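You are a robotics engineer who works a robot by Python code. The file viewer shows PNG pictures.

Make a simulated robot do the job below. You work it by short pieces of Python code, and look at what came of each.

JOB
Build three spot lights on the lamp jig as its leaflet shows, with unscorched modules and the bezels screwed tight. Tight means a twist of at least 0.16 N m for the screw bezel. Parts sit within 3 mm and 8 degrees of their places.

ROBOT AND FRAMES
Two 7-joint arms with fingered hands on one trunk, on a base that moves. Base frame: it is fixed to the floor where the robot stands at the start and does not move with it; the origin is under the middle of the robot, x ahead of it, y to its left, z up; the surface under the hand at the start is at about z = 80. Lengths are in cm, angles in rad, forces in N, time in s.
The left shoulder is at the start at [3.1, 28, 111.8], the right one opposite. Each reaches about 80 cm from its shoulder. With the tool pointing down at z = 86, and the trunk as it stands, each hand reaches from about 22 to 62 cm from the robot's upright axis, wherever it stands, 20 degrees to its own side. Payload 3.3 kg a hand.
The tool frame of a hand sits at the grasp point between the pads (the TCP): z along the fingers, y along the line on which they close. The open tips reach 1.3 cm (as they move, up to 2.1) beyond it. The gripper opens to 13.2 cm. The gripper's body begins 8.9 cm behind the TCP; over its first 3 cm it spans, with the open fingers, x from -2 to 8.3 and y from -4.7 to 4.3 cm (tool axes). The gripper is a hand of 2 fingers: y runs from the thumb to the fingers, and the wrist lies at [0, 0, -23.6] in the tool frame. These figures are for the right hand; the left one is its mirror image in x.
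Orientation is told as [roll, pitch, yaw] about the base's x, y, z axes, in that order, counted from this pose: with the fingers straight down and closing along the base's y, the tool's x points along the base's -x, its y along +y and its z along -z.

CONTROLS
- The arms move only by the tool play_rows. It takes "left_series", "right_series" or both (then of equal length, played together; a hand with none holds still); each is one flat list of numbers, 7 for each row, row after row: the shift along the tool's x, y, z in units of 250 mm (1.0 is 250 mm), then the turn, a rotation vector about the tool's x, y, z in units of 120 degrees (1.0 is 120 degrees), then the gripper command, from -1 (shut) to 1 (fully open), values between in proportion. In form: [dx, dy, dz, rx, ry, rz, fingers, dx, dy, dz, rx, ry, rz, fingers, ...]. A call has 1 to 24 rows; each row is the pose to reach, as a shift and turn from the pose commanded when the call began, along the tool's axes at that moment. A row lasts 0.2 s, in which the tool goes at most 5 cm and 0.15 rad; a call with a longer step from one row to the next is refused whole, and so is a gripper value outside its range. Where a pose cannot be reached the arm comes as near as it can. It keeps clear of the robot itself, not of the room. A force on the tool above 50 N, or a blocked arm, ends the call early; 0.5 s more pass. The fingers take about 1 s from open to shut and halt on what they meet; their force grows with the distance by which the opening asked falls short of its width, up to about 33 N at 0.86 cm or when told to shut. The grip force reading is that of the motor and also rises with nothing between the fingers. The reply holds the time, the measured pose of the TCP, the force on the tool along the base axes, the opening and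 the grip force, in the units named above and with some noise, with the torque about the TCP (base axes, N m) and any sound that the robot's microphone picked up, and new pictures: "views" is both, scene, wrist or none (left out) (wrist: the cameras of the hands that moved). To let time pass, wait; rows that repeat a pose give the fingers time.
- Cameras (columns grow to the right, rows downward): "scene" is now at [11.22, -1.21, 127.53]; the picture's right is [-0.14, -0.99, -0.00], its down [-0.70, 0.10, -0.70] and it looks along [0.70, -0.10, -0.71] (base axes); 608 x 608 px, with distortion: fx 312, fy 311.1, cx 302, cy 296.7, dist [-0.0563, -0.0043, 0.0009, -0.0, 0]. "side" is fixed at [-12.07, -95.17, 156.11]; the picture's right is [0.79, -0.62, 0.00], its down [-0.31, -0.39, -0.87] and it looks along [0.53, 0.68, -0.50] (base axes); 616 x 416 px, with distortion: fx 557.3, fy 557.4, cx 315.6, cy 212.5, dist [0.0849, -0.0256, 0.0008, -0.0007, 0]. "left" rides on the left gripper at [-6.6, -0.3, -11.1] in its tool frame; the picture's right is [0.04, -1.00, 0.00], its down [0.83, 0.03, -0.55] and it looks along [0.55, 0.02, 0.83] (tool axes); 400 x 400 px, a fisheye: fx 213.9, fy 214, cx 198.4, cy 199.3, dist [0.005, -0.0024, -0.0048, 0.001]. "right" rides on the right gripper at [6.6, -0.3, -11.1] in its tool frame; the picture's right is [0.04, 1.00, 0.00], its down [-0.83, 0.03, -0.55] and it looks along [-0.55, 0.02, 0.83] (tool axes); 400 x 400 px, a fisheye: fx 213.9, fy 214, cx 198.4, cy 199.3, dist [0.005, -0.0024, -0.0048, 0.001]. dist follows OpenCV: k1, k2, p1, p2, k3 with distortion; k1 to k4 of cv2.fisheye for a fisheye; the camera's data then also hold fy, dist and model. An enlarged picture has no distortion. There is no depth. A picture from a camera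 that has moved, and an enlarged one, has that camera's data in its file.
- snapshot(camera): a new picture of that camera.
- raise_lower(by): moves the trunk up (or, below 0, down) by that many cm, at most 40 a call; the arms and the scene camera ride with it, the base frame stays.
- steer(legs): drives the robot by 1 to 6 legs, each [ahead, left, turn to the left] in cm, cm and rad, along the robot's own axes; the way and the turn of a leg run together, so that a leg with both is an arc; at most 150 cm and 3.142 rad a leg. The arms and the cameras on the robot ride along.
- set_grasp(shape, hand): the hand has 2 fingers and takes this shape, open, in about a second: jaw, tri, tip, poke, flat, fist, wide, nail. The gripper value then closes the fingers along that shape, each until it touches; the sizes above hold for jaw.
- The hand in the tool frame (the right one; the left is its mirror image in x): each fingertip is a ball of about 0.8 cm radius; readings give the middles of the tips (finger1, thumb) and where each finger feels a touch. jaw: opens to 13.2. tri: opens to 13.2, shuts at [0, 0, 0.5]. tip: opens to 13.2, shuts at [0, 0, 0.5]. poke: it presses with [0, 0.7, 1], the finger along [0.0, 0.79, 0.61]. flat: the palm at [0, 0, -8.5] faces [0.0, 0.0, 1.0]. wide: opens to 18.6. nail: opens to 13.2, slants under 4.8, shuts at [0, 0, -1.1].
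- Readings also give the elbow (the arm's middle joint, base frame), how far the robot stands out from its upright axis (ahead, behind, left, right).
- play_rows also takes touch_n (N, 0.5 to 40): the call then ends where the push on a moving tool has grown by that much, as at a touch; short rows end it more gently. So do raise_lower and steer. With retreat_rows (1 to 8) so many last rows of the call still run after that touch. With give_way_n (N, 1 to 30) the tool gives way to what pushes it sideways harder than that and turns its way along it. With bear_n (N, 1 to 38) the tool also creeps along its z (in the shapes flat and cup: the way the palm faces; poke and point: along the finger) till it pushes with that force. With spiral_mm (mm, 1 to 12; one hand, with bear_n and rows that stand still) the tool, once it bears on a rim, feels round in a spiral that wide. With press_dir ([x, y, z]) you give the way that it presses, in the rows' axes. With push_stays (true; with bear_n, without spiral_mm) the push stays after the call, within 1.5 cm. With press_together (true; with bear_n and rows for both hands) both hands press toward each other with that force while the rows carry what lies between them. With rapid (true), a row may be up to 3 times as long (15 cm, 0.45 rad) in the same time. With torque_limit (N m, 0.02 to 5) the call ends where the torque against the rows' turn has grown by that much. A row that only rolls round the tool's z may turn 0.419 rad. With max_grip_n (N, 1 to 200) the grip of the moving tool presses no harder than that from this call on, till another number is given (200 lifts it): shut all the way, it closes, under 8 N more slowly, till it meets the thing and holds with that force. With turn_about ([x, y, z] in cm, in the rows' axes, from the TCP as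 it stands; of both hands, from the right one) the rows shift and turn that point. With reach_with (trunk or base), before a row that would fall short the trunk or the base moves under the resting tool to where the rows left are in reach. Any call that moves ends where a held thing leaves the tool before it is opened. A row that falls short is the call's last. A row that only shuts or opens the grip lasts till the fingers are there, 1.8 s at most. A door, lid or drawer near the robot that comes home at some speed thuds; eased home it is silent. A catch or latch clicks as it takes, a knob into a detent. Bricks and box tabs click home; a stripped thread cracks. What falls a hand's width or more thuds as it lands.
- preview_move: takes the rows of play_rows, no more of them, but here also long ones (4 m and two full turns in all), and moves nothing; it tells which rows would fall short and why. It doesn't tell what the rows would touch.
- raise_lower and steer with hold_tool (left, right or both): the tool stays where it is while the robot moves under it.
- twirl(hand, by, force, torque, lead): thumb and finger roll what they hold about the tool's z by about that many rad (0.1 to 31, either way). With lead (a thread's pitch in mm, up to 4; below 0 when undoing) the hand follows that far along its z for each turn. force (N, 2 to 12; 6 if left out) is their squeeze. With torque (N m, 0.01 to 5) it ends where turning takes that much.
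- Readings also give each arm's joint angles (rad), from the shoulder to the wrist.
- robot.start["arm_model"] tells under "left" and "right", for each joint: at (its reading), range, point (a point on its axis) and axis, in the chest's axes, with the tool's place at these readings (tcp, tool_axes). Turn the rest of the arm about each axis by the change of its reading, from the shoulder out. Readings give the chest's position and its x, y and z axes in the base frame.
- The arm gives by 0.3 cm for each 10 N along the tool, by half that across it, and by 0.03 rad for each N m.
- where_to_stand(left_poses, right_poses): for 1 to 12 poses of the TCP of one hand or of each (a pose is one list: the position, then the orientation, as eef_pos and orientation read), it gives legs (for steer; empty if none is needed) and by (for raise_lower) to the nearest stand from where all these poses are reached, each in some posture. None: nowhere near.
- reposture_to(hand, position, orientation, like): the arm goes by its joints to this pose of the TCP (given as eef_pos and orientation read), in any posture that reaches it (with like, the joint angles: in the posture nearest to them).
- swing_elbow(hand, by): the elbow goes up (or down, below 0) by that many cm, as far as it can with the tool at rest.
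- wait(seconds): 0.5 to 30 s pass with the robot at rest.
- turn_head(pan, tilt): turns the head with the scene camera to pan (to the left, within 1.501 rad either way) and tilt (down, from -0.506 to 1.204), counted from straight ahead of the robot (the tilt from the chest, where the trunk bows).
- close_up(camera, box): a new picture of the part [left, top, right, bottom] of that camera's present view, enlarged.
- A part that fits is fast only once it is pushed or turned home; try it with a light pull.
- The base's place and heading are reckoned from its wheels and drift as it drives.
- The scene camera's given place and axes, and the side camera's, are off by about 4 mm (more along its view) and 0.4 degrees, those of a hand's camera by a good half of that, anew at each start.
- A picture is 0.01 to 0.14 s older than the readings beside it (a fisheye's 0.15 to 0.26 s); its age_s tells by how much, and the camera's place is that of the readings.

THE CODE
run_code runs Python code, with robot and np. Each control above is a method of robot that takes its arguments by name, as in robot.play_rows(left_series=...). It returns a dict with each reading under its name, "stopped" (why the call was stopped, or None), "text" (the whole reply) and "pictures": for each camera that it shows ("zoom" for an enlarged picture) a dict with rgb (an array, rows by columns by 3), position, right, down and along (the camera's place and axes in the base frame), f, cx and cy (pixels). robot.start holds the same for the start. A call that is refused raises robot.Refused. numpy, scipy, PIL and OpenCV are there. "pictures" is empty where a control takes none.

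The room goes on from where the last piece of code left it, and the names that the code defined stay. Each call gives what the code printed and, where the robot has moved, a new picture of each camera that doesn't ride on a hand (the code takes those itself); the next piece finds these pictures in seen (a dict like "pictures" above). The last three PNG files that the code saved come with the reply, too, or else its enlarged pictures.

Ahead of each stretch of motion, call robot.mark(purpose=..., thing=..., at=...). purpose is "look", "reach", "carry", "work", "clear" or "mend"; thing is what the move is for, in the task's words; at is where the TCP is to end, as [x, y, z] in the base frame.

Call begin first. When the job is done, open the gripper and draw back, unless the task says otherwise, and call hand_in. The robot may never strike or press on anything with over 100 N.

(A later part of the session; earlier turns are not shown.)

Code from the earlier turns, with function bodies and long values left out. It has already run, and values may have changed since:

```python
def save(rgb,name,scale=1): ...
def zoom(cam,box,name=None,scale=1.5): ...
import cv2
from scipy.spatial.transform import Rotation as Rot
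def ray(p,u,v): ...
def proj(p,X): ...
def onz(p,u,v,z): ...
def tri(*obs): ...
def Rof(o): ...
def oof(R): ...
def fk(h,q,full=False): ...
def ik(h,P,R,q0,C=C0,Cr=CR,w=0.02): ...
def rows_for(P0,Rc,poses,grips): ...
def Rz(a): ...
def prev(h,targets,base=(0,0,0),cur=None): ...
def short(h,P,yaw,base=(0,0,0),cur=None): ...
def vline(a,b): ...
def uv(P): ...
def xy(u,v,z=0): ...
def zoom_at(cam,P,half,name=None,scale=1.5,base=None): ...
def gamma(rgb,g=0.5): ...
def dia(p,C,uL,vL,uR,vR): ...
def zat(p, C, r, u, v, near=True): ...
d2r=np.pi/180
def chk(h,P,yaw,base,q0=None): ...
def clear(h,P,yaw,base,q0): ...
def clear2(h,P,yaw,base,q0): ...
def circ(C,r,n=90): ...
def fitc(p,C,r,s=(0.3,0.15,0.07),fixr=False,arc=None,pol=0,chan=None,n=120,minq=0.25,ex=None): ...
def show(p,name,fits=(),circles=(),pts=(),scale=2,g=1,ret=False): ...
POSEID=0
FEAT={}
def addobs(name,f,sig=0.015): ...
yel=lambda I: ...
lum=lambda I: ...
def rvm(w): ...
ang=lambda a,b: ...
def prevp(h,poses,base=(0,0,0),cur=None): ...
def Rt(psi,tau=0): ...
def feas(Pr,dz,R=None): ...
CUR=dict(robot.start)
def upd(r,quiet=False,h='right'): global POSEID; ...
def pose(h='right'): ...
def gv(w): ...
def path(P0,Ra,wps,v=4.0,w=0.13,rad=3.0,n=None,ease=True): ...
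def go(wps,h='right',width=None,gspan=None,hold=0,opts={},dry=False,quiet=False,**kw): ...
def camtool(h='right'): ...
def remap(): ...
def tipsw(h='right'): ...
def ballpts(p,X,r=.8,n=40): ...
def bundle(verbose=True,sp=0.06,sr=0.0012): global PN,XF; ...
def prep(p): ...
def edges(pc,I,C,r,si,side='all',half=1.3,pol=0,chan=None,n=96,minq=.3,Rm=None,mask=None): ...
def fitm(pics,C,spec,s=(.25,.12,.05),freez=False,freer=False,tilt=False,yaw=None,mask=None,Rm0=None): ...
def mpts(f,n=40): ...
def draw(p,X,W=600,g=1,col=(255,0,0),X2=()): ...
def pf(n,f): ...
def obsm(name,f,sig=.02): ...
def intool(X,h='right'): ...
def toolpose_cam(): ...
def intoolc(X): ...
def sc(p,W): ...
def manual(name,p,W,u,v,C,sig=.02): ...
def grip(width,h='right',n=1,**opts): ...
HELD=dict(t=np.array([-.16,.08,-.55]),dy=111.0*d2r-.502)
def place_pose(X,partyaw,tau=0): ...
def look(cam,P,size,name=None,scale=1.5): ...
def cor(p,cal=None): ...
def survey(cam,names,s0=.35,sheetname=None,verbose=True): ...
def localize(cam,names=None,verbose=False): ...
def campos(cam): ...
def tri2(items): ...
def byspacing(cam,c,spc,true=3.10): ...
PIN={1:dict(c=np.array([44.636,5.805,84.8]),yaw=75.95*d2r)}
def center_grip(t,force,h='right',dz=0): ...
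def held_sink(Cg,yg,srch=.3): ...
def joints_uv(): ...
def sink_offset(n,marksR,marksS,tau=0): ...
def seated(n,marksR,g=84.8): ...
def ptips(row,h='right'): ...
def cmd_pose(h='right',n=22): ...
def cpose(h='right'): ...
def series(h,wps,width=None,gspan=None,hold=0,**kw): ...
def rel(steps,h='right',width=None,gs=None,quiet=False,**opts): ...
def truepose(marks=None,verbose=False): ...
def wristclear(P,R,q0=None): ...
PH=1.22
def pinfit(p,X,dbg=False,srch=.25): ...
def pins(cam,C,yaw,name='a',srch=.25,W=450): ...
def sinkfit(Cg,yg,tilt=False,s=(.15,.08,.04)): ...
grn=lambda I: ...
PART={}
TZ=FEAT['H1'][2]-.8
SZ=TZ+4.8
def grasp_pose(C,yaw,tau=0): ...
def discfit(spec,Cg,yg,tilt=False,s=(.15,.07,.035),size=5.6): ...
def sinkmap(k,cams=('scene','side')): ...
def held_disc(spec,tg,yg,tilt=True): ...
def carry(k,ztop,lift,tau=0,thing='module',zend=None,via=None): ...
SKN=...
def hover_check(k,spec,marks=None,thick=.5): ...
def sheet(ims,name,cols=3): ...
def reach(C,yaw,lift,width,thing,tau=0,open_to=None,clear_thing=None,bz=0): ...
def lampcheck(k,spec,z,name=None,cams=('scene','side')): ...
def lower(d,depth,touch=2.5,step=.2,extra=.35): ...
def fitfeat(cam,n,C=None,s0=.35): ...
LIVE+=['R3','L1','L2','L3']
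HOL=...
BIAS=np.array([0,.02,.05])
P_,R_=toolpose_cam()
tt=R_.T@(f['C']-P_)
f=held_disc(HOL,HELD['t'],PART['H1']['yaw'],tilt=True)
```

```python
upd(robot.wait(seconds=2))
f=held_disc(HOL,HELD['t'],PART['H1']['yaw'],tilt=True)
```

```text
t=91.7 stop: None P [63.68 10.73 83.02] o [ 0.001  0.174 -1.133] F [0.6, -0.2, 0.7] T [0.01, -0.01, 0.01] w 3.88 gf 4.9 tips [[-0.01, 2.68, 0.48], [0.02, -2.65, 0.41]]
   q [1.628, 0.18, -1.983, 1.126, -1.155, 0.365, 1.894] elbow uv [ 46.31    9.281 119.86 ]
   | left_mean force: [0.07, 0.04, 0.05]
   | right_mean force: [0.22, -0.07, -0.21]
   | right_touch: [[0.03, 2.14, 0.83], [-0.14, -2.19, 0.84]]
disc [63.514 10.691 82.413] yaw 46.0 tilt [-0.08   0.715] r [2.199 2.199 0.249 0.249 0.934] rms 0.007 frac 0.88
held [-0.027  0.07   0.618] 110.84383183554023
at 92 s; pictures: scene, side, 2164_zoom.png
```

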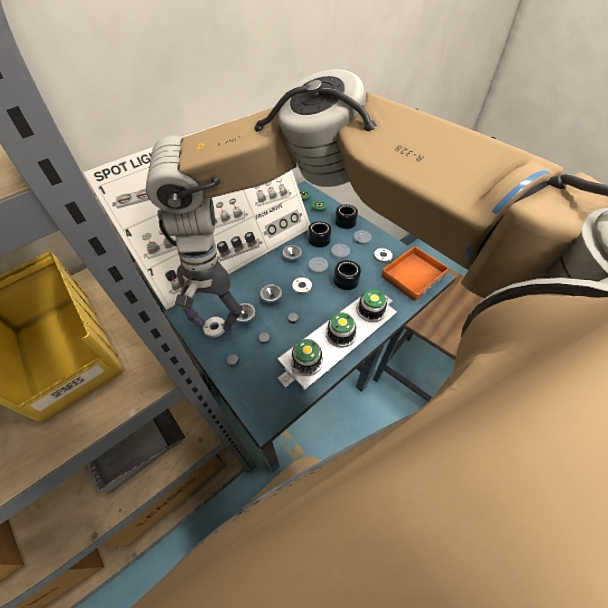

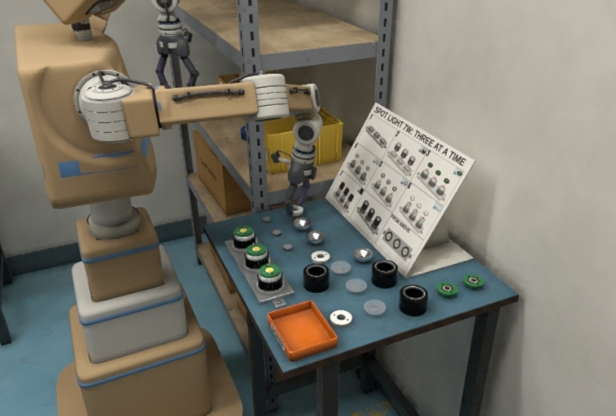

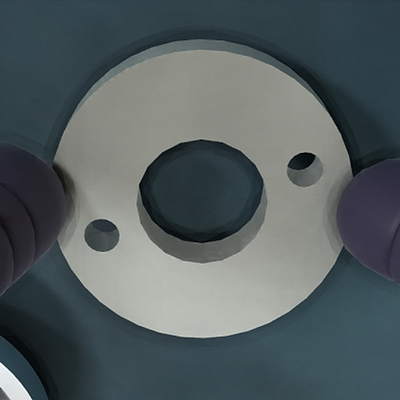

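```python
SKN2=SKN[1:]
def resink(k):
    C0_=np.r_[PIN[k]['c'][:2],SZ];ps=[look(c,C0_,7.5) for c in('scene','side')]
    f=fitm(ps,C0_,SKN2,s=(.1,.05));print('sink',k,f['C'][:2]-PIN[k]['c'][:2],'%.2f'%f['frac']);return f
localize('scene',LIVE)
for k in(1,2,3): resink(k)
SKN=SKN2
carry(1,SZ+PH+.3+.8,89.9,tau=10*d2r,thing='holder',zend=86.9)
f,g,Cb=hover_check(1,HOL,thick=.8)
```

```text
scene marks ['H2', 'H3', 'B1', 'B2', 'B3', 'R2', 'R3', 'L1', 'L2', 'L3'] shift [ 0.008  0.014 -0.011] sd [0.043 0.041 0.044] res 0.011
sink 1 [ 0.006 -0.013] 0.56
sink 2 [ 0.012 -0.016] 0.52
sink 3 [ 0.036 -0.073] 0.47
   cmd [63.582 10.736 83.006] [-0.001  0.175 -1.135] minus planned [-0.008 -0.015  0.003] [-0.     0.001 -0.001] | read-cmd [ 0.098 -0.006  0.014] fit 0.055
t=93.6 stop: stopped in row 8 (right hand): the held thing left the tool; the commanded pose is now the measured one P [53.97  8.08 89.8 ] o [-0.003  0.171 -0.86 ] F [0.1, -0.4, -0.6] T [-0.04, 0.01, -0.01] w 2.07 gf 0.0 tips [[0.0, 1.7, 0.55], [-0.02, -1.82, 0.33]]
   q [1.824, 0.497, -1.918, 1.801, -1.232, 0.3, 1.934] elbow uv [ 43.796   0.334 125.26 ]
   | right joints allow a turn about the tool's z of: [1.047, -5.061]
   | stopped in row 8 (right hand): the held thing left the tool; the commanded pose is now the measured one
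right marks ['H3', 'B1', 'R1', 'R2'] shift [-0.059 -0.027 -0.103] sd [0.02  0.02  0.027] res 0.009
   cmd [53.839  8.067 89.816] [ 0.001  0.167 -0.86 ] minus planned [9.175 2.408 1.986] [-0.004 -0.007 -0.252] | read-cmd [ 0.131  0.013 -0.016] fit 0.408
   true [53.752  8.014 89.871] true-cmd [-0.087 -0.053  0.055] rot [-0.     0.003  0.002]
disc [53.817  8.065 89.048] yaw 77.0 tilt [-0.353 -4.376] r [2.199 2.199 0.249 0.249 0.934] rms 0.013 frac 0.27
sink [44.617  5.756 84.937] yaw 0.0 tilt [0. 0.] r [2.42  2.735] rms 0.008 frac 0.99
in tool [-0.142  0.083  0.81 ] | map-part [-9.24  -2.278] seen-part [-9.261 -2.304] dyaw -1.0 gap to tips 2.08
at 94 s; pictures: scene, side, a.png
```

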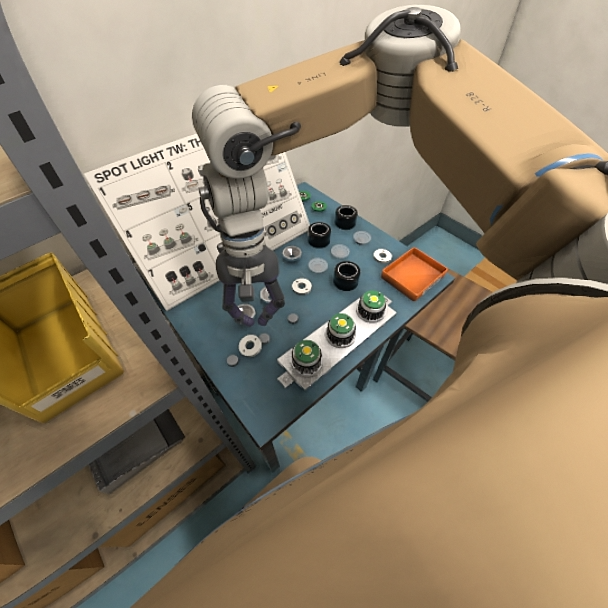

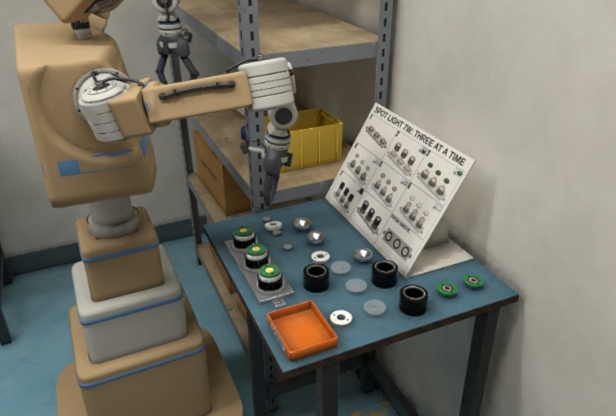

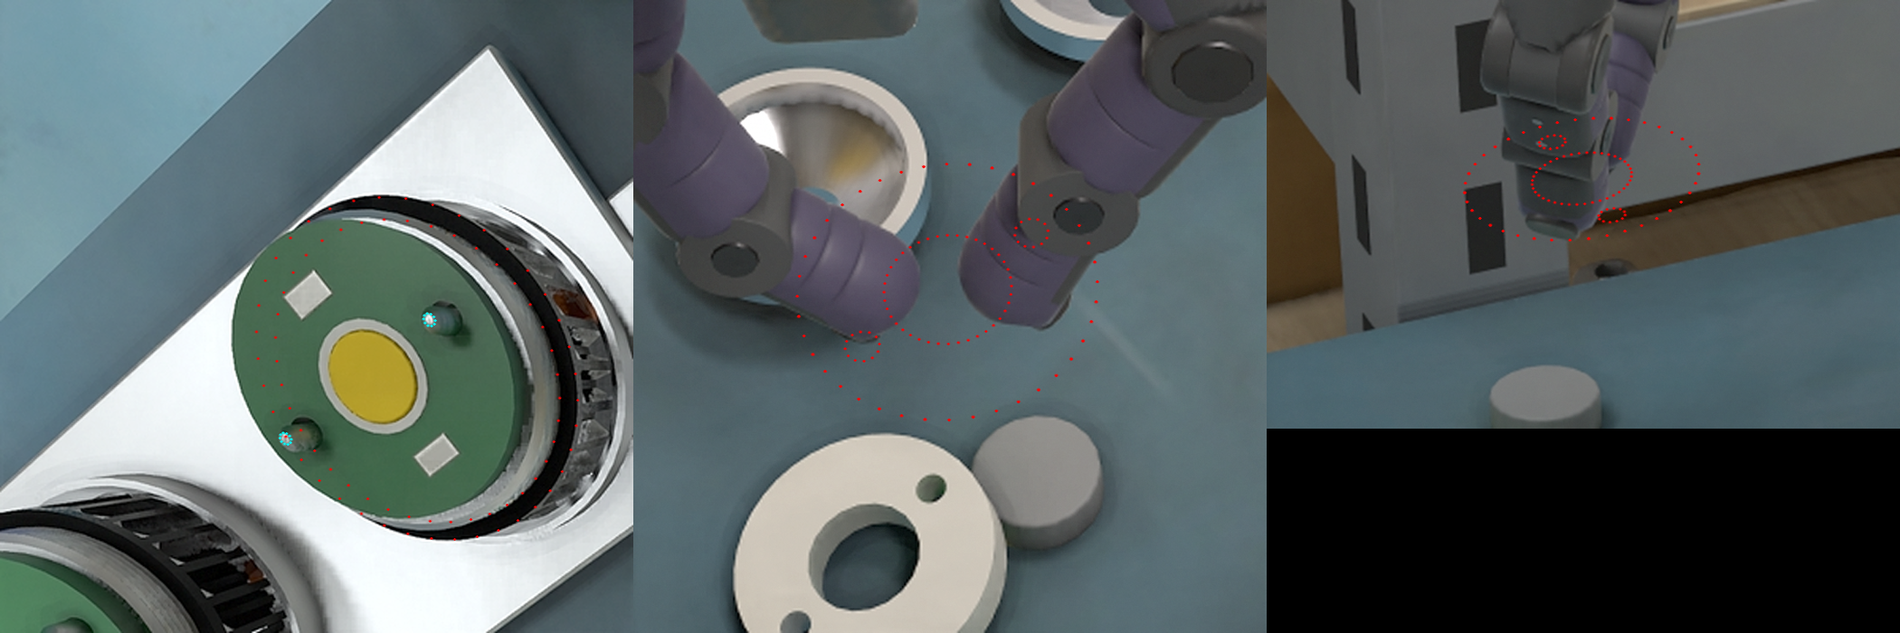

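```python
localize('scene',LIVE,verbose=True)
b=robot.snapshot(camera='scene')['pictures']['scene'];b['cam']='scene';b['pose']=POSEID
C=onz(cor(b),250,345,TZ+.8);print(C)
pa=look('scene',C,14);pb=look('side',C,14);ph=look('right',C,12)
best=None
for y0 in np.arange(0,180,12):
    f=fitm([pa],C,HOL,s=(.3,.1),yaw=y0*d2r)
    if best is None or f['frac']>best['frac']: best=f
f=fitm([look('scene',C,7),look('side',C,7),look('right',C,6)],best['C'],HOL,s=(.1,.05),yaw=best['yaw'],freez=True,tilt=True);pf('H1',f);PART['H1']=f
STANDS=[]
for n in('M1','M2','M3'):
    g=fitc(look('scene',np.r_[PART[n]['C'][:2],TZ+.8],6),np.r_[PART[n]['C'][:2],TZ+.8],1.0,s=(.7,.3,.1),minq=.1);print(n,g['C'],g['r'],g['frac']);STANDS.append(g)
sheet([draw(p,mpts(f),633,.8,X2=np.concatenate([circ(g['C'],g['r'],20) for g in STANDS])) for p in(pa,pb,ph)],'a',3)
```

```text
scene H2 [0.001 0.004 0.   ] 0.934 0.005 1.00 
scene H3 [0.004 0.005 0.   ] 0.929 0.005 1.00 
scene B1 [0.002 0.006 0.   ] 2.184 0.005 1.00 
scene B2 [0.005 0.012 0.   ] 2.184 0.006 1.00 
scene B3 [0.003 0.017 0.   ] 2.184 0.007 1.00 
scene R1 [0.001 0.006 0.   ] 2.303 0.005 0.51 skip
scene R2 [0.002 0.004 0.   ] 2.299 0.007 0.44 skip
scene R3 [0.013 0.017 0.   ] 2.300 0.005 1.00 
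scene L1 [-0.005  0.008  0.   ] 1.000 0.006 1.00 
scene L2 [0.008 0.002 0.   ] 1.000 0.005 1.00 
scene L3 [0.001 0.014 0.   ] 1.000 0.007 1.00 
scene marks ['H2', 'H3', 'B1', 'B2', 'B3', 'R3', 'L1', 'L2', 'L3'] shift [ 0.004 -0.002 -0.012] sd [0.044 0.043 0.051] res 0.010
[55.73   9.261 80.946]
H1 [55.731  9.25  80.978] yaw 88.3 tilt [-0.497 -1.454] r [2.199 2.199 0.249 0.249 0.934] rms 0.012 frac 0.22
M1 [56.28  13.674 80.946] 1.077856203370852 0.95
M2 [54.507  6.396 80.946] 1.0766915784469702 0.8166666666666667
M3 [52.734 -0.875 80.946] 1.076902552501351 1.0
at 94 s; pictures: a.png
```

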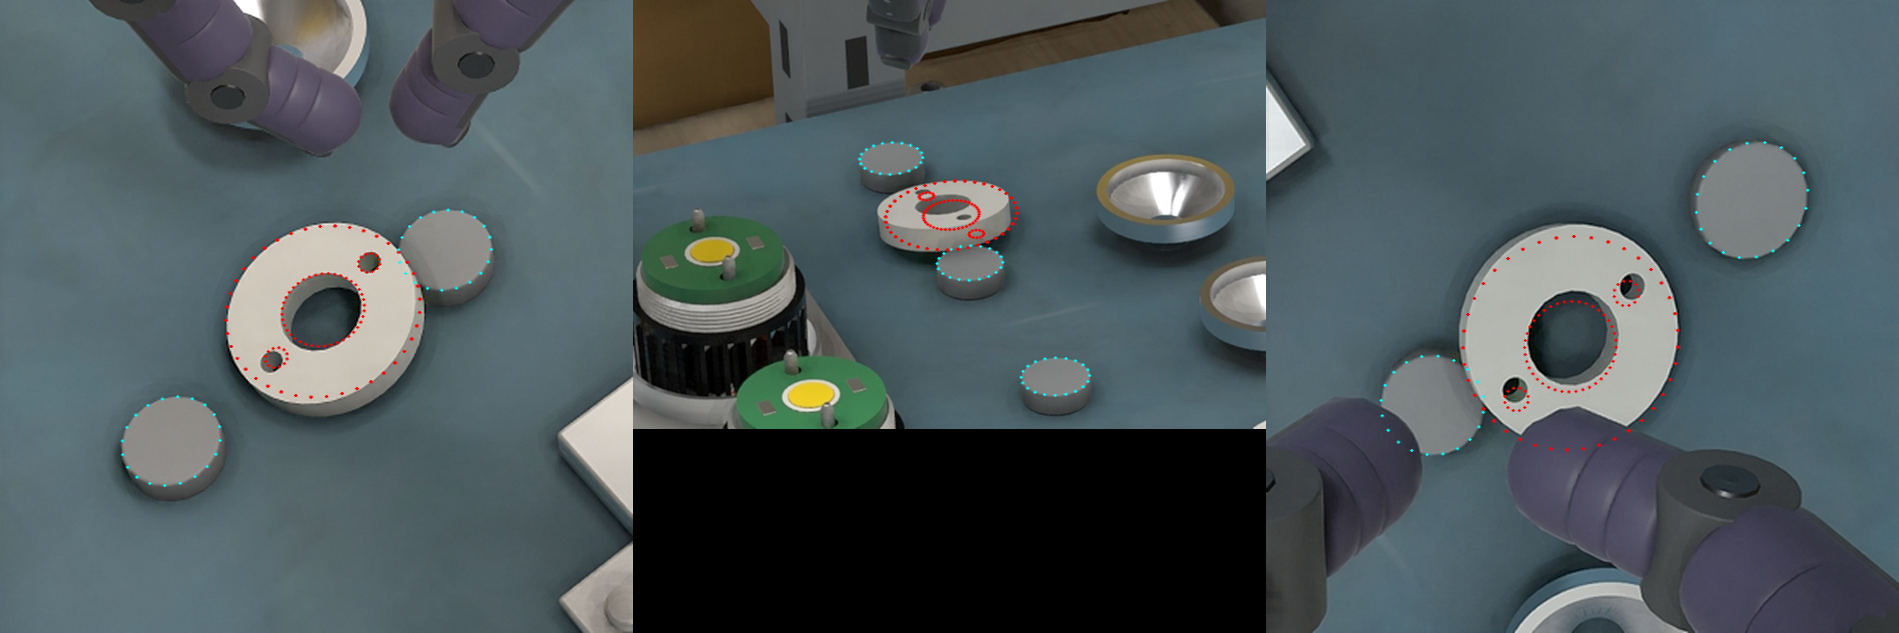

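```python
u_=np.array([np.cos(-113*d2r),np.sin(-113*d2r),0]);w=np.cross(u_,[0,0,1])*10.5*d2r
C=onz(cor(b),250,345,TZ+1.2)
pics=[look('scene',C,7),look('side',C,7),look('right',C,6)]
f=fitm(pics,C,HOL,s=(.3,.15,.08,.04),yaw=88*d2r,freez=True,tilt=True,Rm0=w[:2]);pf('H1',f);PART['H1']=f;print(f['Rm'])
sheet([draw(p,mpts(f),633,.8) for p in pics],'a',3)
```

```text
H1 [55.57   9.454 81.341] yaw 82.9 tilt [-10.313   2.822] r [2.199 2.199 0.249 0.249 0.934] rms 0.009 frac 0.96
[[ 0.12  -0.992  0.049]
 [ 0.976  0.127  0.179]
 [-0.184  0.026  0.983]]
at 94 s; pictures: a.png
```

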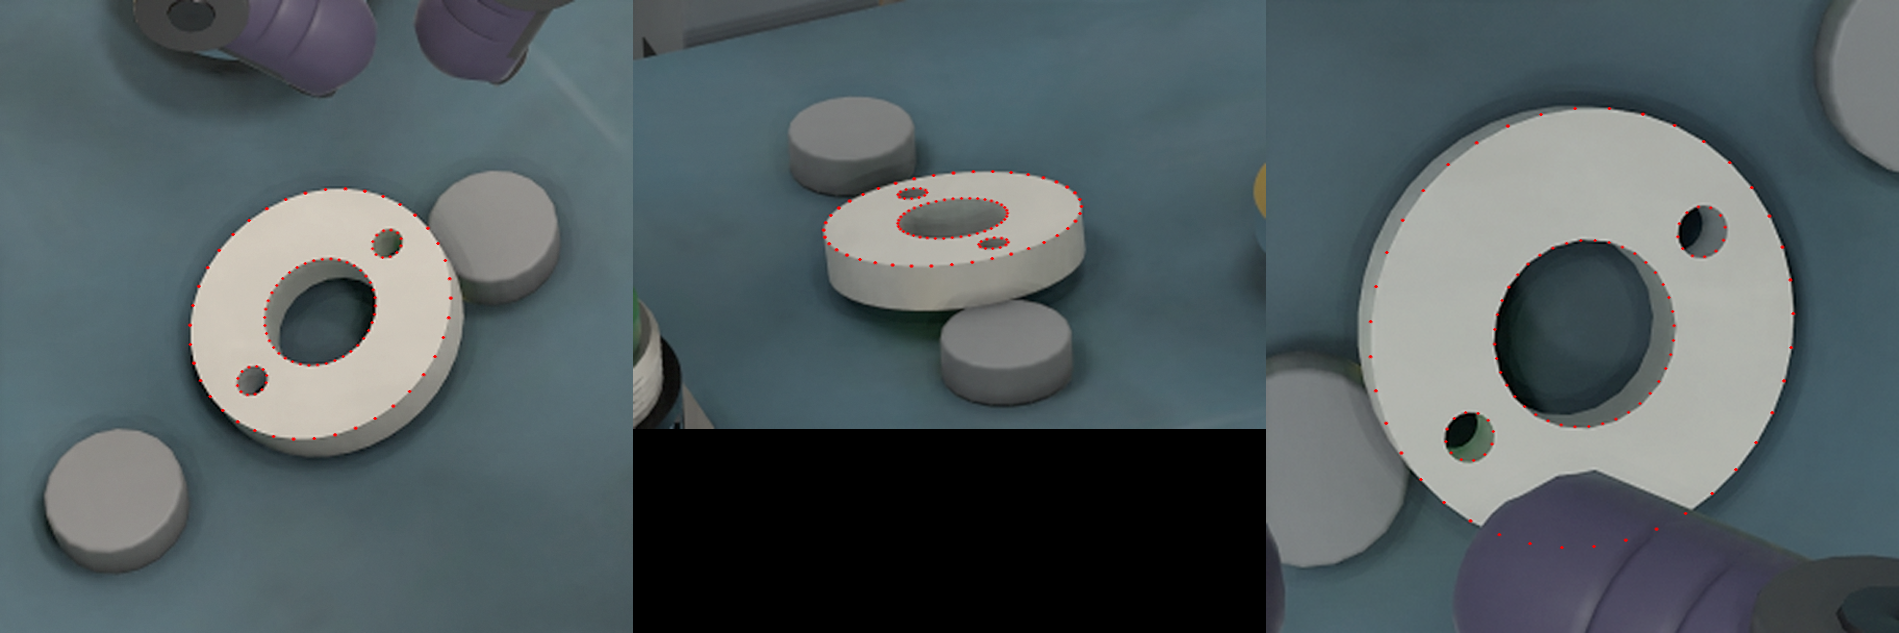

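```python
f=PART['H1'];nrm=f['Rm'][:,2];psi=np.arctan2(nrm[1],nrm[0]);tl=np.arccos(nrm[2]);print(np.degrees([psi,tl]))
G=f['C']-nrm*.27
Pg,Rg=grasp_pose(G,psi,0);P,R=cpose();print(G,Pg,wristclear(Pg,Rg))
robot.mark(purpose='mend',thing='holder',at=[float(x) for x in Pg])
go([(np.r_[Pg[:2],86.5],Rg),(Pg+[0,0,.7],Rg),(Pg,Rg)],v=[3,2,.35],rad=[1.5,0],width=5.3)
Ptr,Rtr=truepose(LIVE)
p=look('right',f['C'],5.8);f2=fitm([p],f['C'],HOL,s=(.15,.07,.035),freez=True,tilt=True,yaw=f['yaw'],Rm0=f['tilt']);pf('H1',f2);tt=Rtr.T@(f2['C']-Ptr);print('in tool',tt,'axis at tip height',Rtr.T@(f2['C']-f2['Rm'][:,2]*(.5-tt[2])-Ptr))
sheet([draw(p,mpts(f2),600,.8),draw(look('side',f['C']+[0,0,1],12),[],600,.8),draw(look('scene',f['C']+[0,0,1],14),[],600,.8)],'a',3)
```

```text
[74.699 10.692]
[55.556  9.406 81.076] [55.556  9.386 81.526] ['e0.0 J5 [ 51.2  22.1 112.2] vmax 27.0 J6 vmax 27.4', 'e0.0 J5 [ 51.4  22.1 112.2] vmax 27.1 J6 vmax 27.5', 'e0.0 J5 [ 50.7  22.  112.1] vmax 26.5 J6 vmax 27.1']
t=99.1 stop: None P [55.47  9.47 81.57] o [ 0.003 -0.001  1.303] F [0.1, 0.6, 0.0] T [0.01, 0.02, 0.02] w 5.24 gf 0.1 tips [[-0.01, 3.41, 0.5], [-0.06, -3.48, 0.49]]
   q [1.782, 0.265, -2.232, 1.763, -0.939, 0.07, -0.072] elbow uv [ 45.609   6.574 123.89 ]
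   | right joints allow a turn about the tool's z of: [3.142, -2.967]
right marks ['R1'] shift [0.057 0.001 0.039] sd [0.08  0.04  0.125] res 0.001
   cmd [55.567  9.376 81.571] [-0.003 -0.001  1.304] minus planned [ 0.01  -0.009  0.045] [ 0.    -0.003  0.001] | read-cmd [-0.097  0.094 -0.001] fit 0.060
   true [55.54   9.419 81.625] true-cmd [-0.027  0.043  0.054] rot [ 0.003  0.005 -0.003]
H1 [55.549  9.462 81.359] yaw 82.8 tilt [-10.361   2.812] r [2.199 2.199 0.249 0.249 0.934] rms 0.007 frac 0.85
in tool [-0.043  0.002  0.266] axis at tip height [0.001 0.002 0.496]
at 99 s; pictures: scene, side, a.png
```

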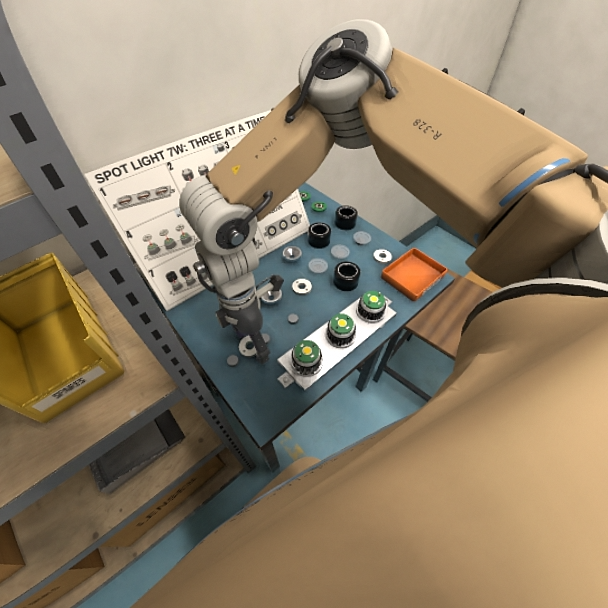

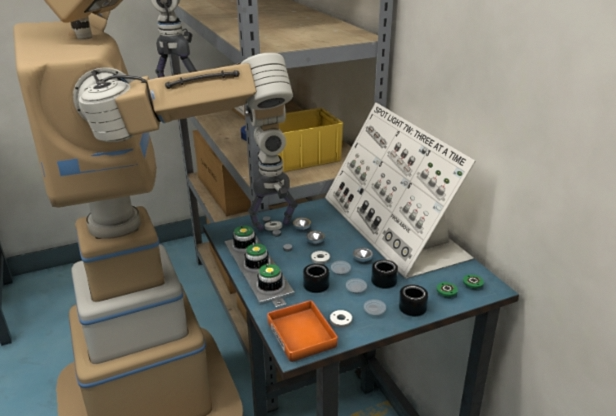

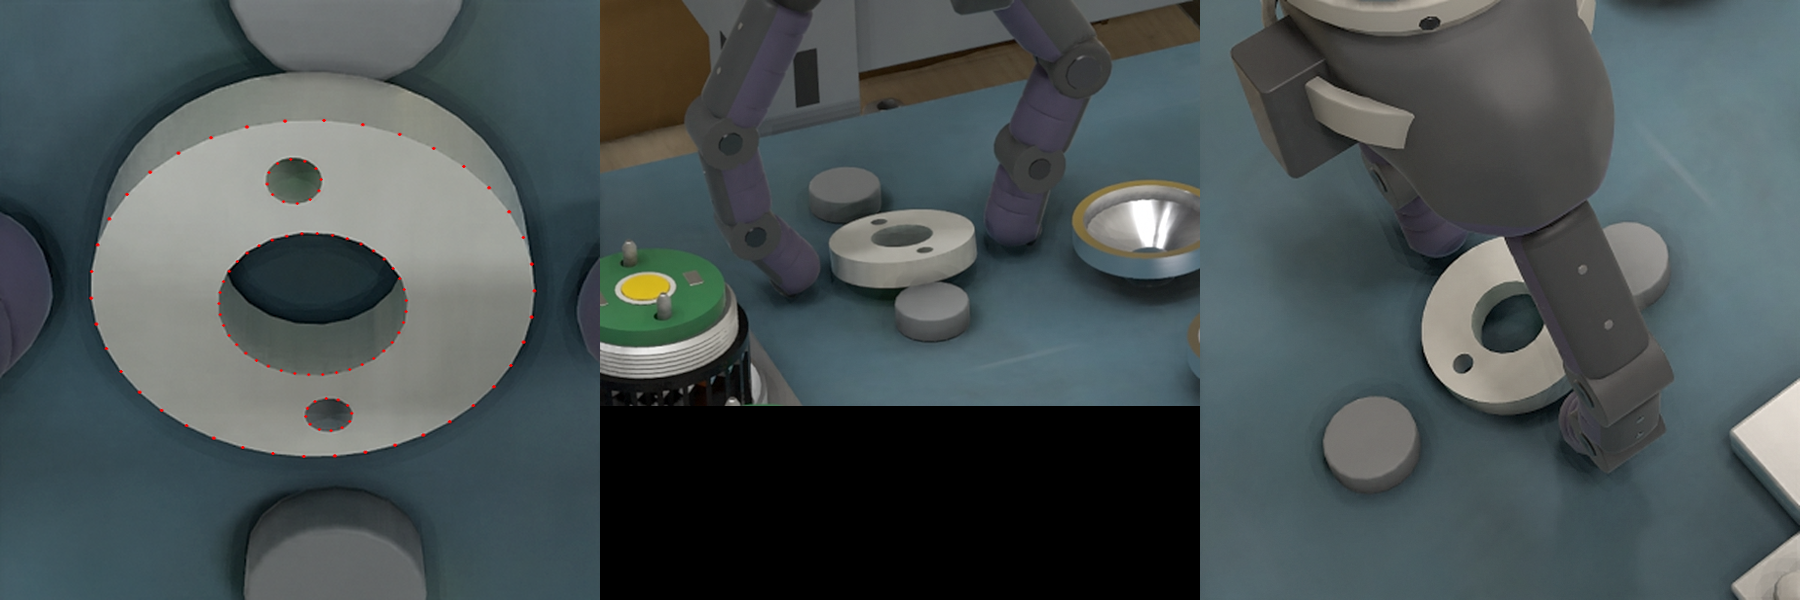

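```python
grip(0,max_grip_n=8)
def held_full(spec,tg,Rm_guess,size=5.8,s=(.15,.07,.035)):
    P,R=toolpose_cam();C=P+R@tg;p=look('right',C,size);nz=Rm_guess[:,2];w=np.cross([0,0,1],nz);w=w/max(np.linalg.norm(w),1e-9)*np.arccos(np.clip(nz[2],-1,1))
    Y=rvm(w).T@Rm_guess;y=np.arctan2(Y[1,0],Y[0,0]) if any('dx' in e for e in spec) else None
    f=fitm([p],C,spec,s=s,freez=True,tilt=True,yaw=y,Rm0=w[:2]);pf('held',f)
    HELD.update(t=R.T@(f['C']-P),Q=R.T@f['Rm']);print('held t',HELD['t'],'normal',HELD['Q'][:,2]);return f
f3=held_full(HOL,tt,f2['Rm']);save(draw(f3['pics'][0],mpts(f3),600,.8),'a.png')
Rn=Rz(PIN[1]['yaw'])@HELD['Q'].T;print(oof(Rn))
```

```text
t=100.4 stop: None P [55.47  9.46 81.58] o [ 0.003 -0.001  1.301] F [-0.7, -0.6, -1.1] T [0.03, 0.01, 0.01] w 3.94 gf 8.4 tips [[-0.01, 2.7, 0.47], [-0.02, -2.83, 0.54]]
   q [1.782, 0.265, -2.231, 1.763, -0.939, 0.07, -0.072] elbow uv [ 45.609   6.574 123.89 ]
   | left_mean force: [-0.03, -0.17, -0.06]
   | right_mean force: [0.09, -0.23, 0.11]
   | right_touch: [[0.01, 2.16, 0.49], [-0.02, -2.18, 0.52]]
   | right joints allow a turn about the tool's z of: [3.142, -2.967]
held [55.472  9.524 81.44 ] yaw 82.6 tilt [-10.264   2.875] r [2.199 2.199 0.249 0.249 0.934] rms 0.006 frac 0.81
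held t [-0.108  0.047  0.157] normal [-0.187  0.001 -0.982]
[ 0.001 -0.188  1.185]
at 100 s; pictures: scene, side, a.png
```

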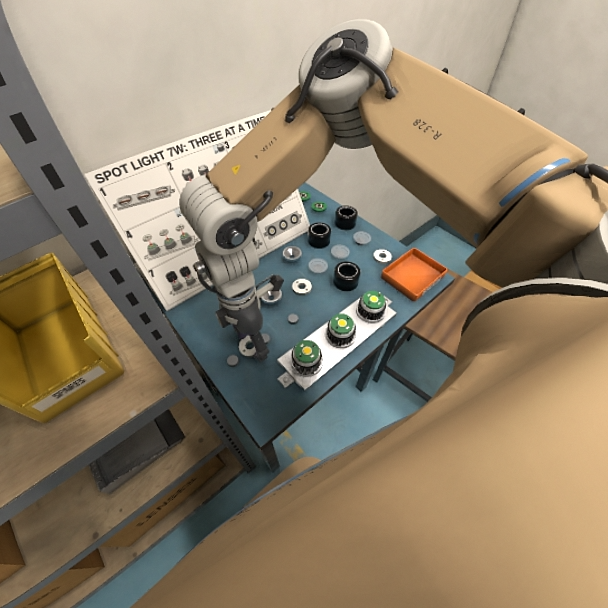

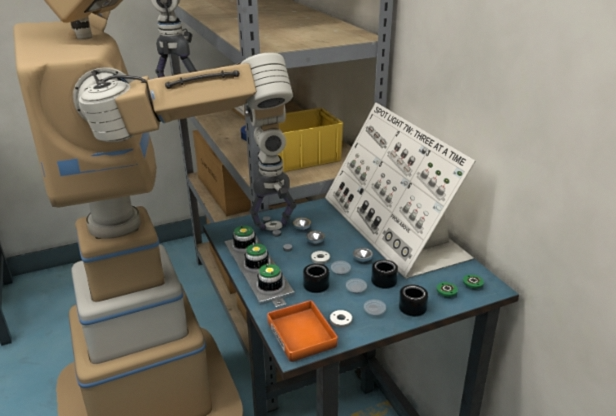

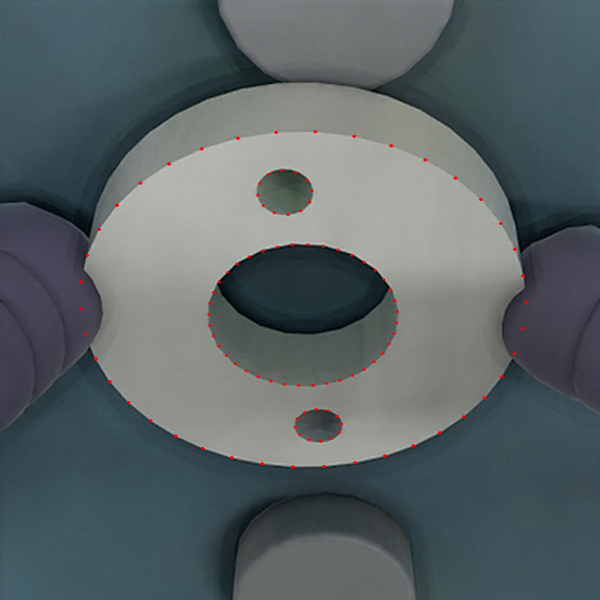

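```python
def carry2(k,ztop,lift,thing,zend=None,Rn=None,v=(2.4,3.5,1.2,.25)):
    P,R=cpose()
    if Rn is None:
        opts_=[Rz(PIN[k]['yaw']+a)@HELD['Q'].T for a in(0,np.pi)];Rn=min(opts_,key=lambda Q:Rot.from_matrix(Q@R.T).magnitude())
    Pt=np.r_[PIN[k]['c'][:2],ztop]-BIAS-Rn@HELD['t']
    robot.mark(purpose='carry',thing=thing,at=[float(Pt[0]),float(Pt[1]),float(zend or Pt[2])])
    return go([(np.r_[P[:2],lift],R),(np.r_[Pt[:2],lift],Rn),(Pt+[0,0,.5],Rn),(Pt,Rn)],v=list(v),rad=[3.5,1.5,0])
r=carry2(1,SZ+PH+.3+.8,89.9,'holder',86.5)
if not r['stopped']: f,g,Cb=hover_check(1,HOL,thick=.8)
```

```text
cmd [55.565  9.411 81.557] [-0.001 -0.001  1.303] minus planned [0.008 0.025 0.032] [ 0.001 -0.001 -0.001] | read-cmd [-0.095  0.049  0.023] fit 0.062
t=103.7 stop: None P [44.56  5.59 87.32] o [ 0.003 -0.185  1.191] F [0.4, 0.5, -0.5] T [0.02, 0.05, 0.03] w 3.92 gf 8.1 tips [[-0.01, 2.7, 0.47], [-0.02, -2.83, 0.54]]
   q [1.923, 0.827, -2.154, 2.398, -0.995, -0.099, 0.051] elbow uv [ 38.337  -7.814 125.57 ]
   | right_touch: [[-0.01, 2.17, 0.49], [0.01, -2.19, 0.56]]
   | right joints allow a turn about the tool's z of: [2.967, -2.967]
right marks ['R1', 'R2'] shift [ 0.01  -0.077 -0.01 ] sd [0.048 0.023 0.049] res 0.001
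   cmd [44.636  5.604 87.331] [ 0.002 -0.189  1.184] minus planned [ 0.006 -0.015 -0.019] [ 0.001  0.001 -0.   ] | read-cmd [-0.076 -0.014 -0.011] fit 0.053
   true [44.669  5.536 87.304] true-cmd [ 0.033 -0.068 -0.027] rot [-0.001 -0.001  0.007]
disc [44.655  5.65  87.201] yaw 76.3 tilt [-0.217  0.023] r [2.199 2.199 0.249 0.249 0.934] rms 0.007 frac 0.95
sink [44.624  5.784 84.937] yaw 0.0 tilt [0. 0.] r [2.42  2.735] rms 0.007 frac 1.00
in tool [-0.08   0.055  0.12 ] | map-part [-0.017  0.135] seen-part [-0.03   0.137] dyaw -0.3 gap to tips 0.24
at 104 s; pictures: scene, side, a.png
```

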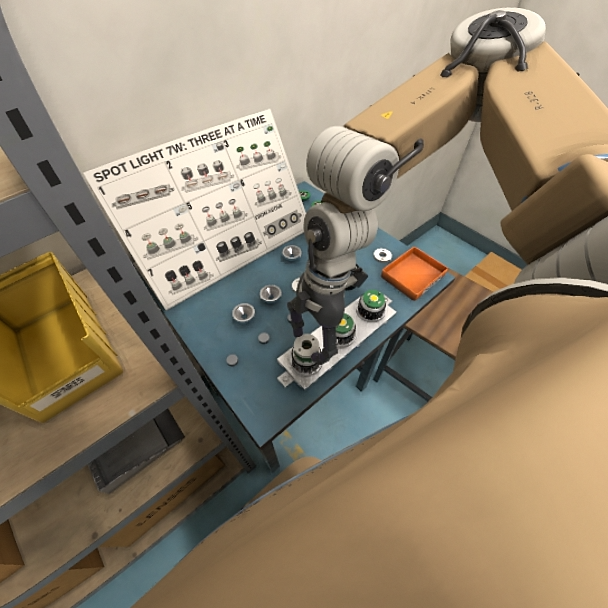

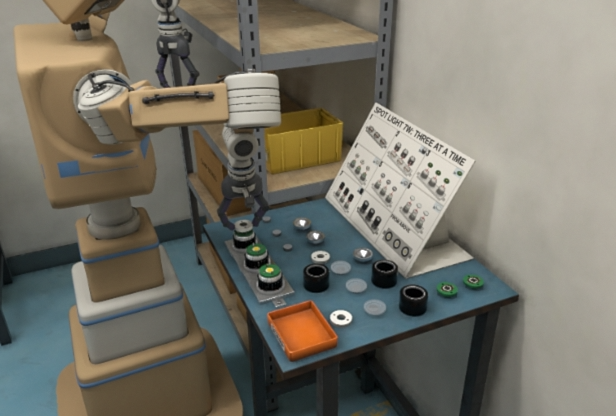

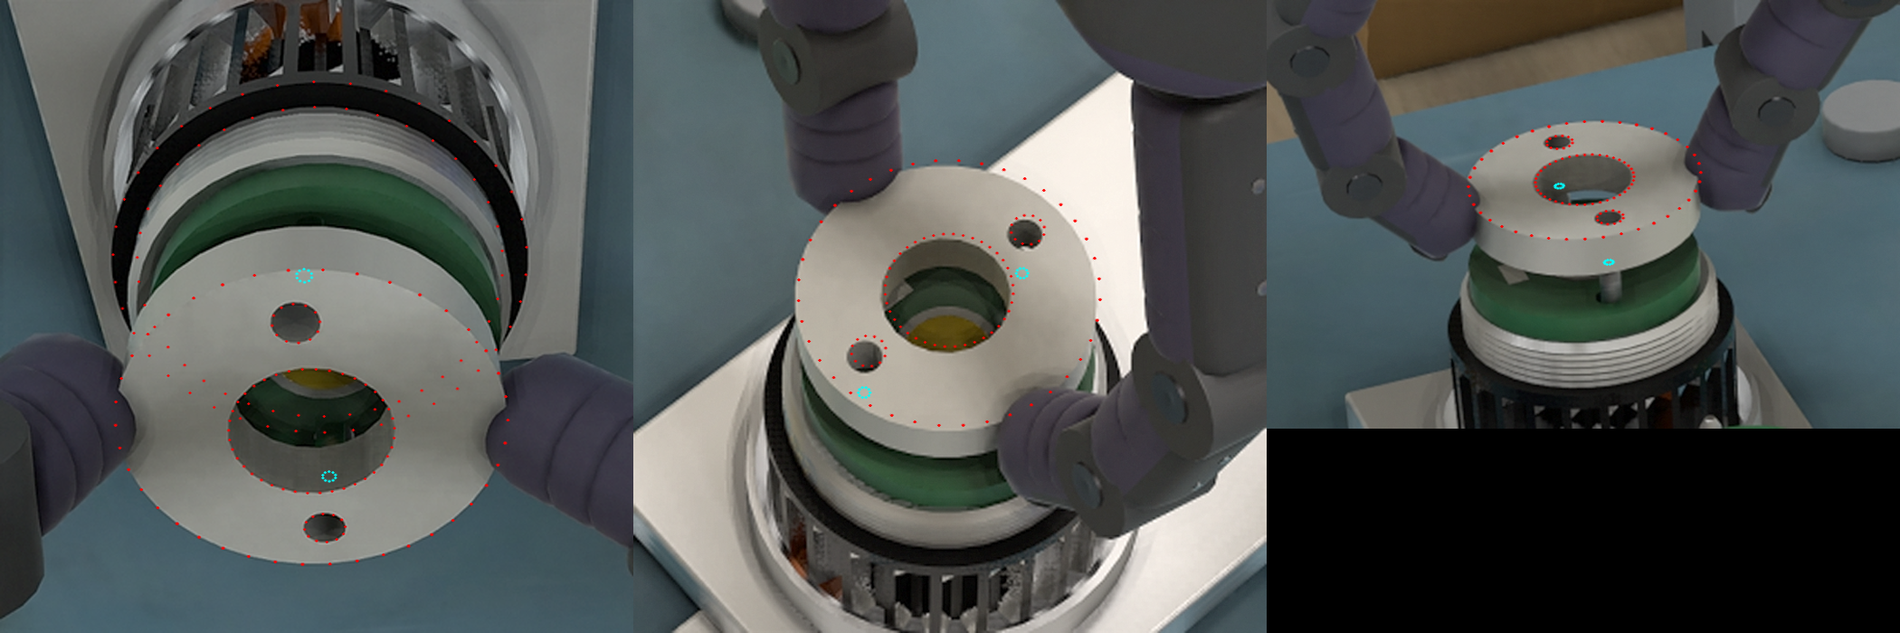

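```python
def joint(spec,f,k,thick):
    localize('scene',LIVE)
    ps=[f['pics'][0],look('scene',f['C'],7),look('side',f['C'],7)]
    j=fitm(ps,f['C'],spec,s=(.1,.05),freez=True,tilt=True,yaw=f['yaw'] if any('dx' in e for e in spec) else None,Rm0=f['tilt']);pf('joint',j)
    Cb=j['C']-j['Rm'][:,2]*thick;print('   map-part',PIN[k]['c'][:2]-Cb[:2]);return j,PIN[k]['c'][:2]-Cb[:2]
j,e=joint(HOL,f,1,.8)
d=(e+np.array([-.025,.136]))/2-np.array([-.02,.04]);print(d)
lower(d,1.0)
f,g,Cb=hover_check(1,HOL,thick=.8)
```

```text
scene marks ['H3', 'R1', 'R2', 'R3'] shift [ 0.002  0.006 -0.006] sd [0.047 0.045 0.045] res 0.009
joint [44.655  5.734 87.152] yaw 76.2 tilt [-0.217 -0.073] r [2.199 2.199 0.249 0.249 0.934] rms 0.010 frac 0.74
   map-part [-0.018  0.051]
[-0.002  0.053]
t=105.9 stop: stopped in row 7 (right hand): the force on the tool changed by as much as was asked; the commanded pose now lies on the row's line, as far along as the tool got P [44.65  5.61 86.37] o [ 0.003 -0.185  1.191] F [0.1, 0.1, 1.7] T [-0.02, -0.03, 0.01] w 3.92 gf 7.4 tips [[-0.06, 2.77, 0.55], [-0.05, -2.8, 0.46]]
   q [1.888, 0.822, -2.159, 2.377, -0.983, -0.127, 0.03] elbow uv [ 38.409  -7.858 124.55 ]
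   | right_touch: [[0.02, 2.19, 0.48], [-0.01, -2.16, 0.4]]
   | right joints allow a turn about the tool's z of: [2.967, -2.967]
   | stopped in row 7 (right hand): the force on the tool changed by as much as was asked; the commanded pose now lies on the row's line, as far along as the tool got
right marks ['R1', 'R2'] shift [ 0.045  0.089 -0.044] sd [0.048 0.022 0.048] res 0.004
   cmd [44.622  5.639 86.339] [ 0.002 -0.189  1.185] minus planned [-0.012 -0.018  0.208] [-0.  0.  0.] | read-cmd [ 0.028 -0.029  0.031] fit 0.056
   true [44.707  5.654 86.339] true-cmd [ 0.085  0.015 -0.   ] rot [ 0.    -0.     0.006]
disc [44.681  5.777 86.264] yaw 76.2 tilt [0.109 0.087] r [2.199 2.199 0.249 0.249 0.934] rms 0.007 frac 0.93
sink [44.633  5.815 84.937] yaw 0.0 tilt [0. 0.] r [2.42  2.735] rms 0.009 frac 1.00
in tool [-0.088  0.07   0.093] | map-part [-0.042  0.004] seen-part [-0.047  0.036] dyaw -0.3 gap to tips -0.70
at 106 s; pictures: scene, side, a.png
```

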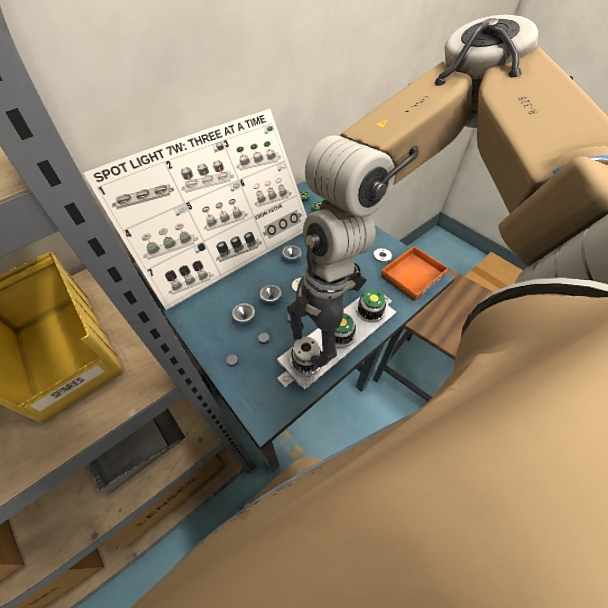

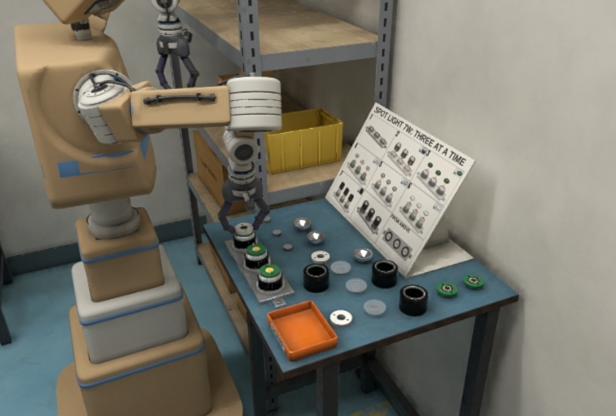

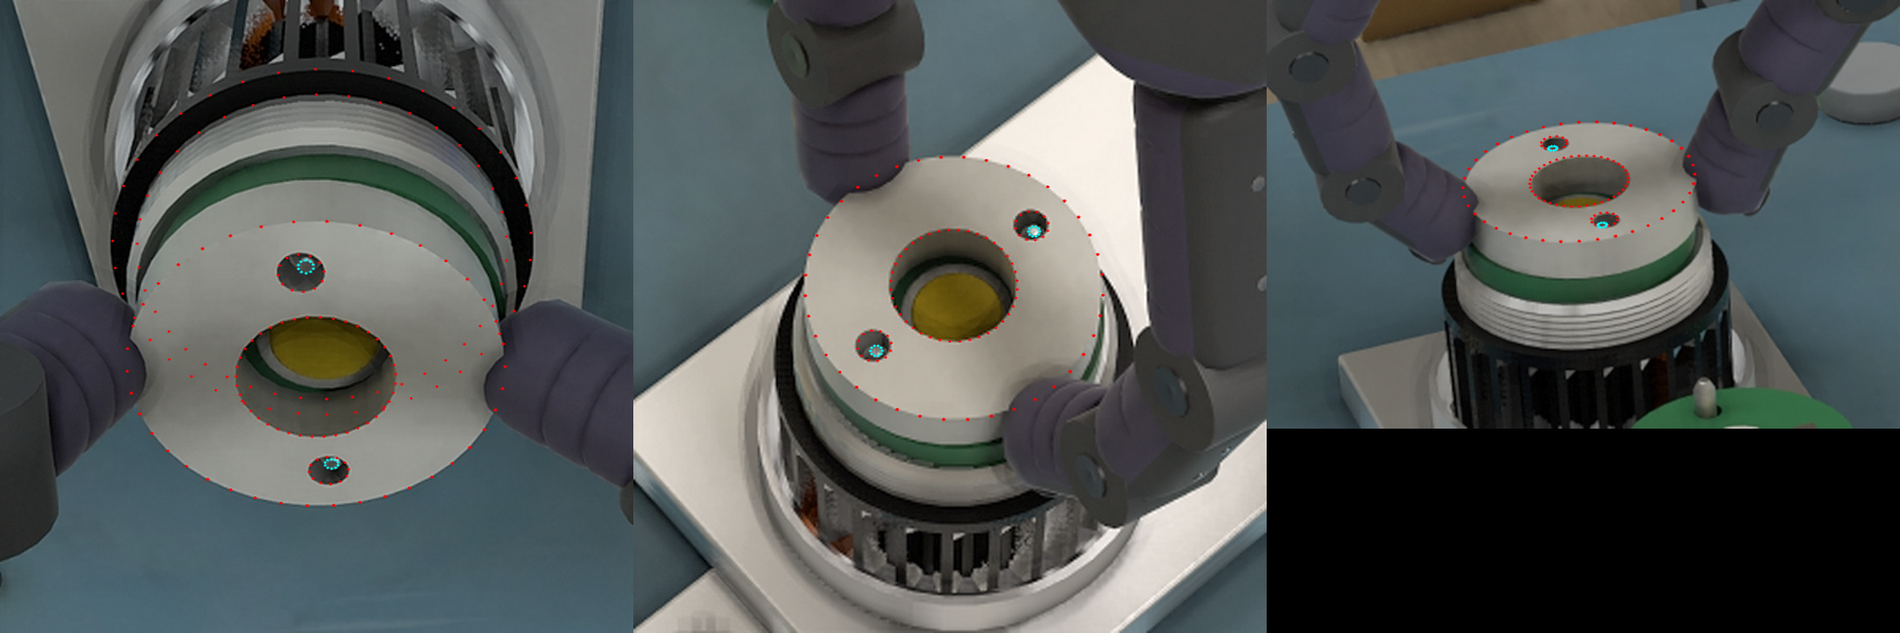

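```python
print({k:v for k,v in FEAT.items()})
ims=[]
for c in ('scene','side','right'):
    p=robot.snapshot(camera=c)['pictures'][c];ims.append(cv2.resize(p['rgb'],None,fx=900/p['rgb'].shape[1],fy=900/p['rgb'].shape[1],interpolation=cv2.INTER_CUBIC))
sheet(ims[:2],'a',2);sheet(ims[2:]+[draw(look('scene',np.r_[PIN[1]['c'][:2],86.2],9),[],900)],'b',2)
print(CUR['text'])
```

```text
{'M1': array([55.771, 13.791, 81.496]), 'M2': array([53.792,  6.76 , 81.495]), 'M3': array([52.538, -0.9  , 81.495]), 'H1': array([63.515, 10.863, 80.946]), 'H2': array([56.407, -9.19 , 80.946]), 'H3': array([ 45.899, -29.035,  80.946]), 'B1': array([ 49.215, -16.676,  84.154]), 'B2': array([ 62.169, -24.917,  84.154]), 'B3': array([ 60.349, -35.294,  84.152]), 'N1': array([44.591,  5.756, 82.098]), 'N2': array([42.449, -2.978, 82.098]), 'N3': array([ 40.329, -11.705,  82.098]), 'R1': array([61.298,  4.675, 82.049]), 'R2': array([60.031, -2.656, 82.048]), 'S3b_tip': array([68.026, -5.922, 85.172]), 'S3a_tip': array([66.914, -3.041, 85.168]), 'R3': array([ 64.016, -15.728,  82.049]), 'L1': array([ 56.73 , -16.25 ,  81.685]), 'L2': array([ 54.946, -23.524,  81.685]), 'L3': array([ 53.064, -31.399,  81.685])}
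clock: 105.9
left_eef_pos: [51.93, 48.54, 108.28]
left_orientation: [-0.002, -0.004, 0.572]
left_force: [0.4, 0.4, 0.2]
left_torque: [0.06, 0.0, 0.04]
left_grip_width: 4.94
left_grasp_force: 0.1
left_shape: jaw
left_fingertips: [[-0.04, 3.24, 0.47], [0.01, -3.24, 0.5]]
left_joint angles: [2.646, 0.508, -1.92, 2.363, -1.016, 0.761, -0.428]
left_elbow: [48.6, 70.37, 142.88]
right_eef_pos: [44.65, 5.61, 86.37]
right_orientation: [0.003, -0.185, 1.191]
right_force: [0.1, 0.1, 1.7]
right_torque: [-0.02, -0.03, 0.01]
right_grip_width: 3.92
right_grasp_force: 7.4
right_shape: jaw
right_fingertips: [[-0.06, 2.77, 0.55], [-0.05, -2.8, 0.46]]
right_touch: [[0.02, 2.19, 0.48], [-0.01, -2.16, 0.4]]
right_joint angles: [1.888, 0.822, -2.159, 2.377, -0.983, -0.127, 0.03]
right_elbow: [35.54, -16.55, 124.55]
right joints allow a turn about the tool's z of: [2.967, -2.967]
trunk travel left (down, up): [-48.1, 28.0]
robot x, y, heading: [23.59, 34.95, -0.23]
stands out: [34.1, 30.1, 46.4, 55.0]
chest position: [24.19, 35.04, 119.84]
chest axes: [[0.9736, -0.2265, -0.0271], [0.2266, 0.974, 0.0005], [0.0263, -0.0066, 0.9996]]
head pan, tilt: [-0.721, 0.902]
stopped in row 7 (right hand): the force on the tool changed by as much as was asked; the commanded pose now lies on the row's line, as far along as the tool got
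at 106 s; pictures: a.png, b.png
```

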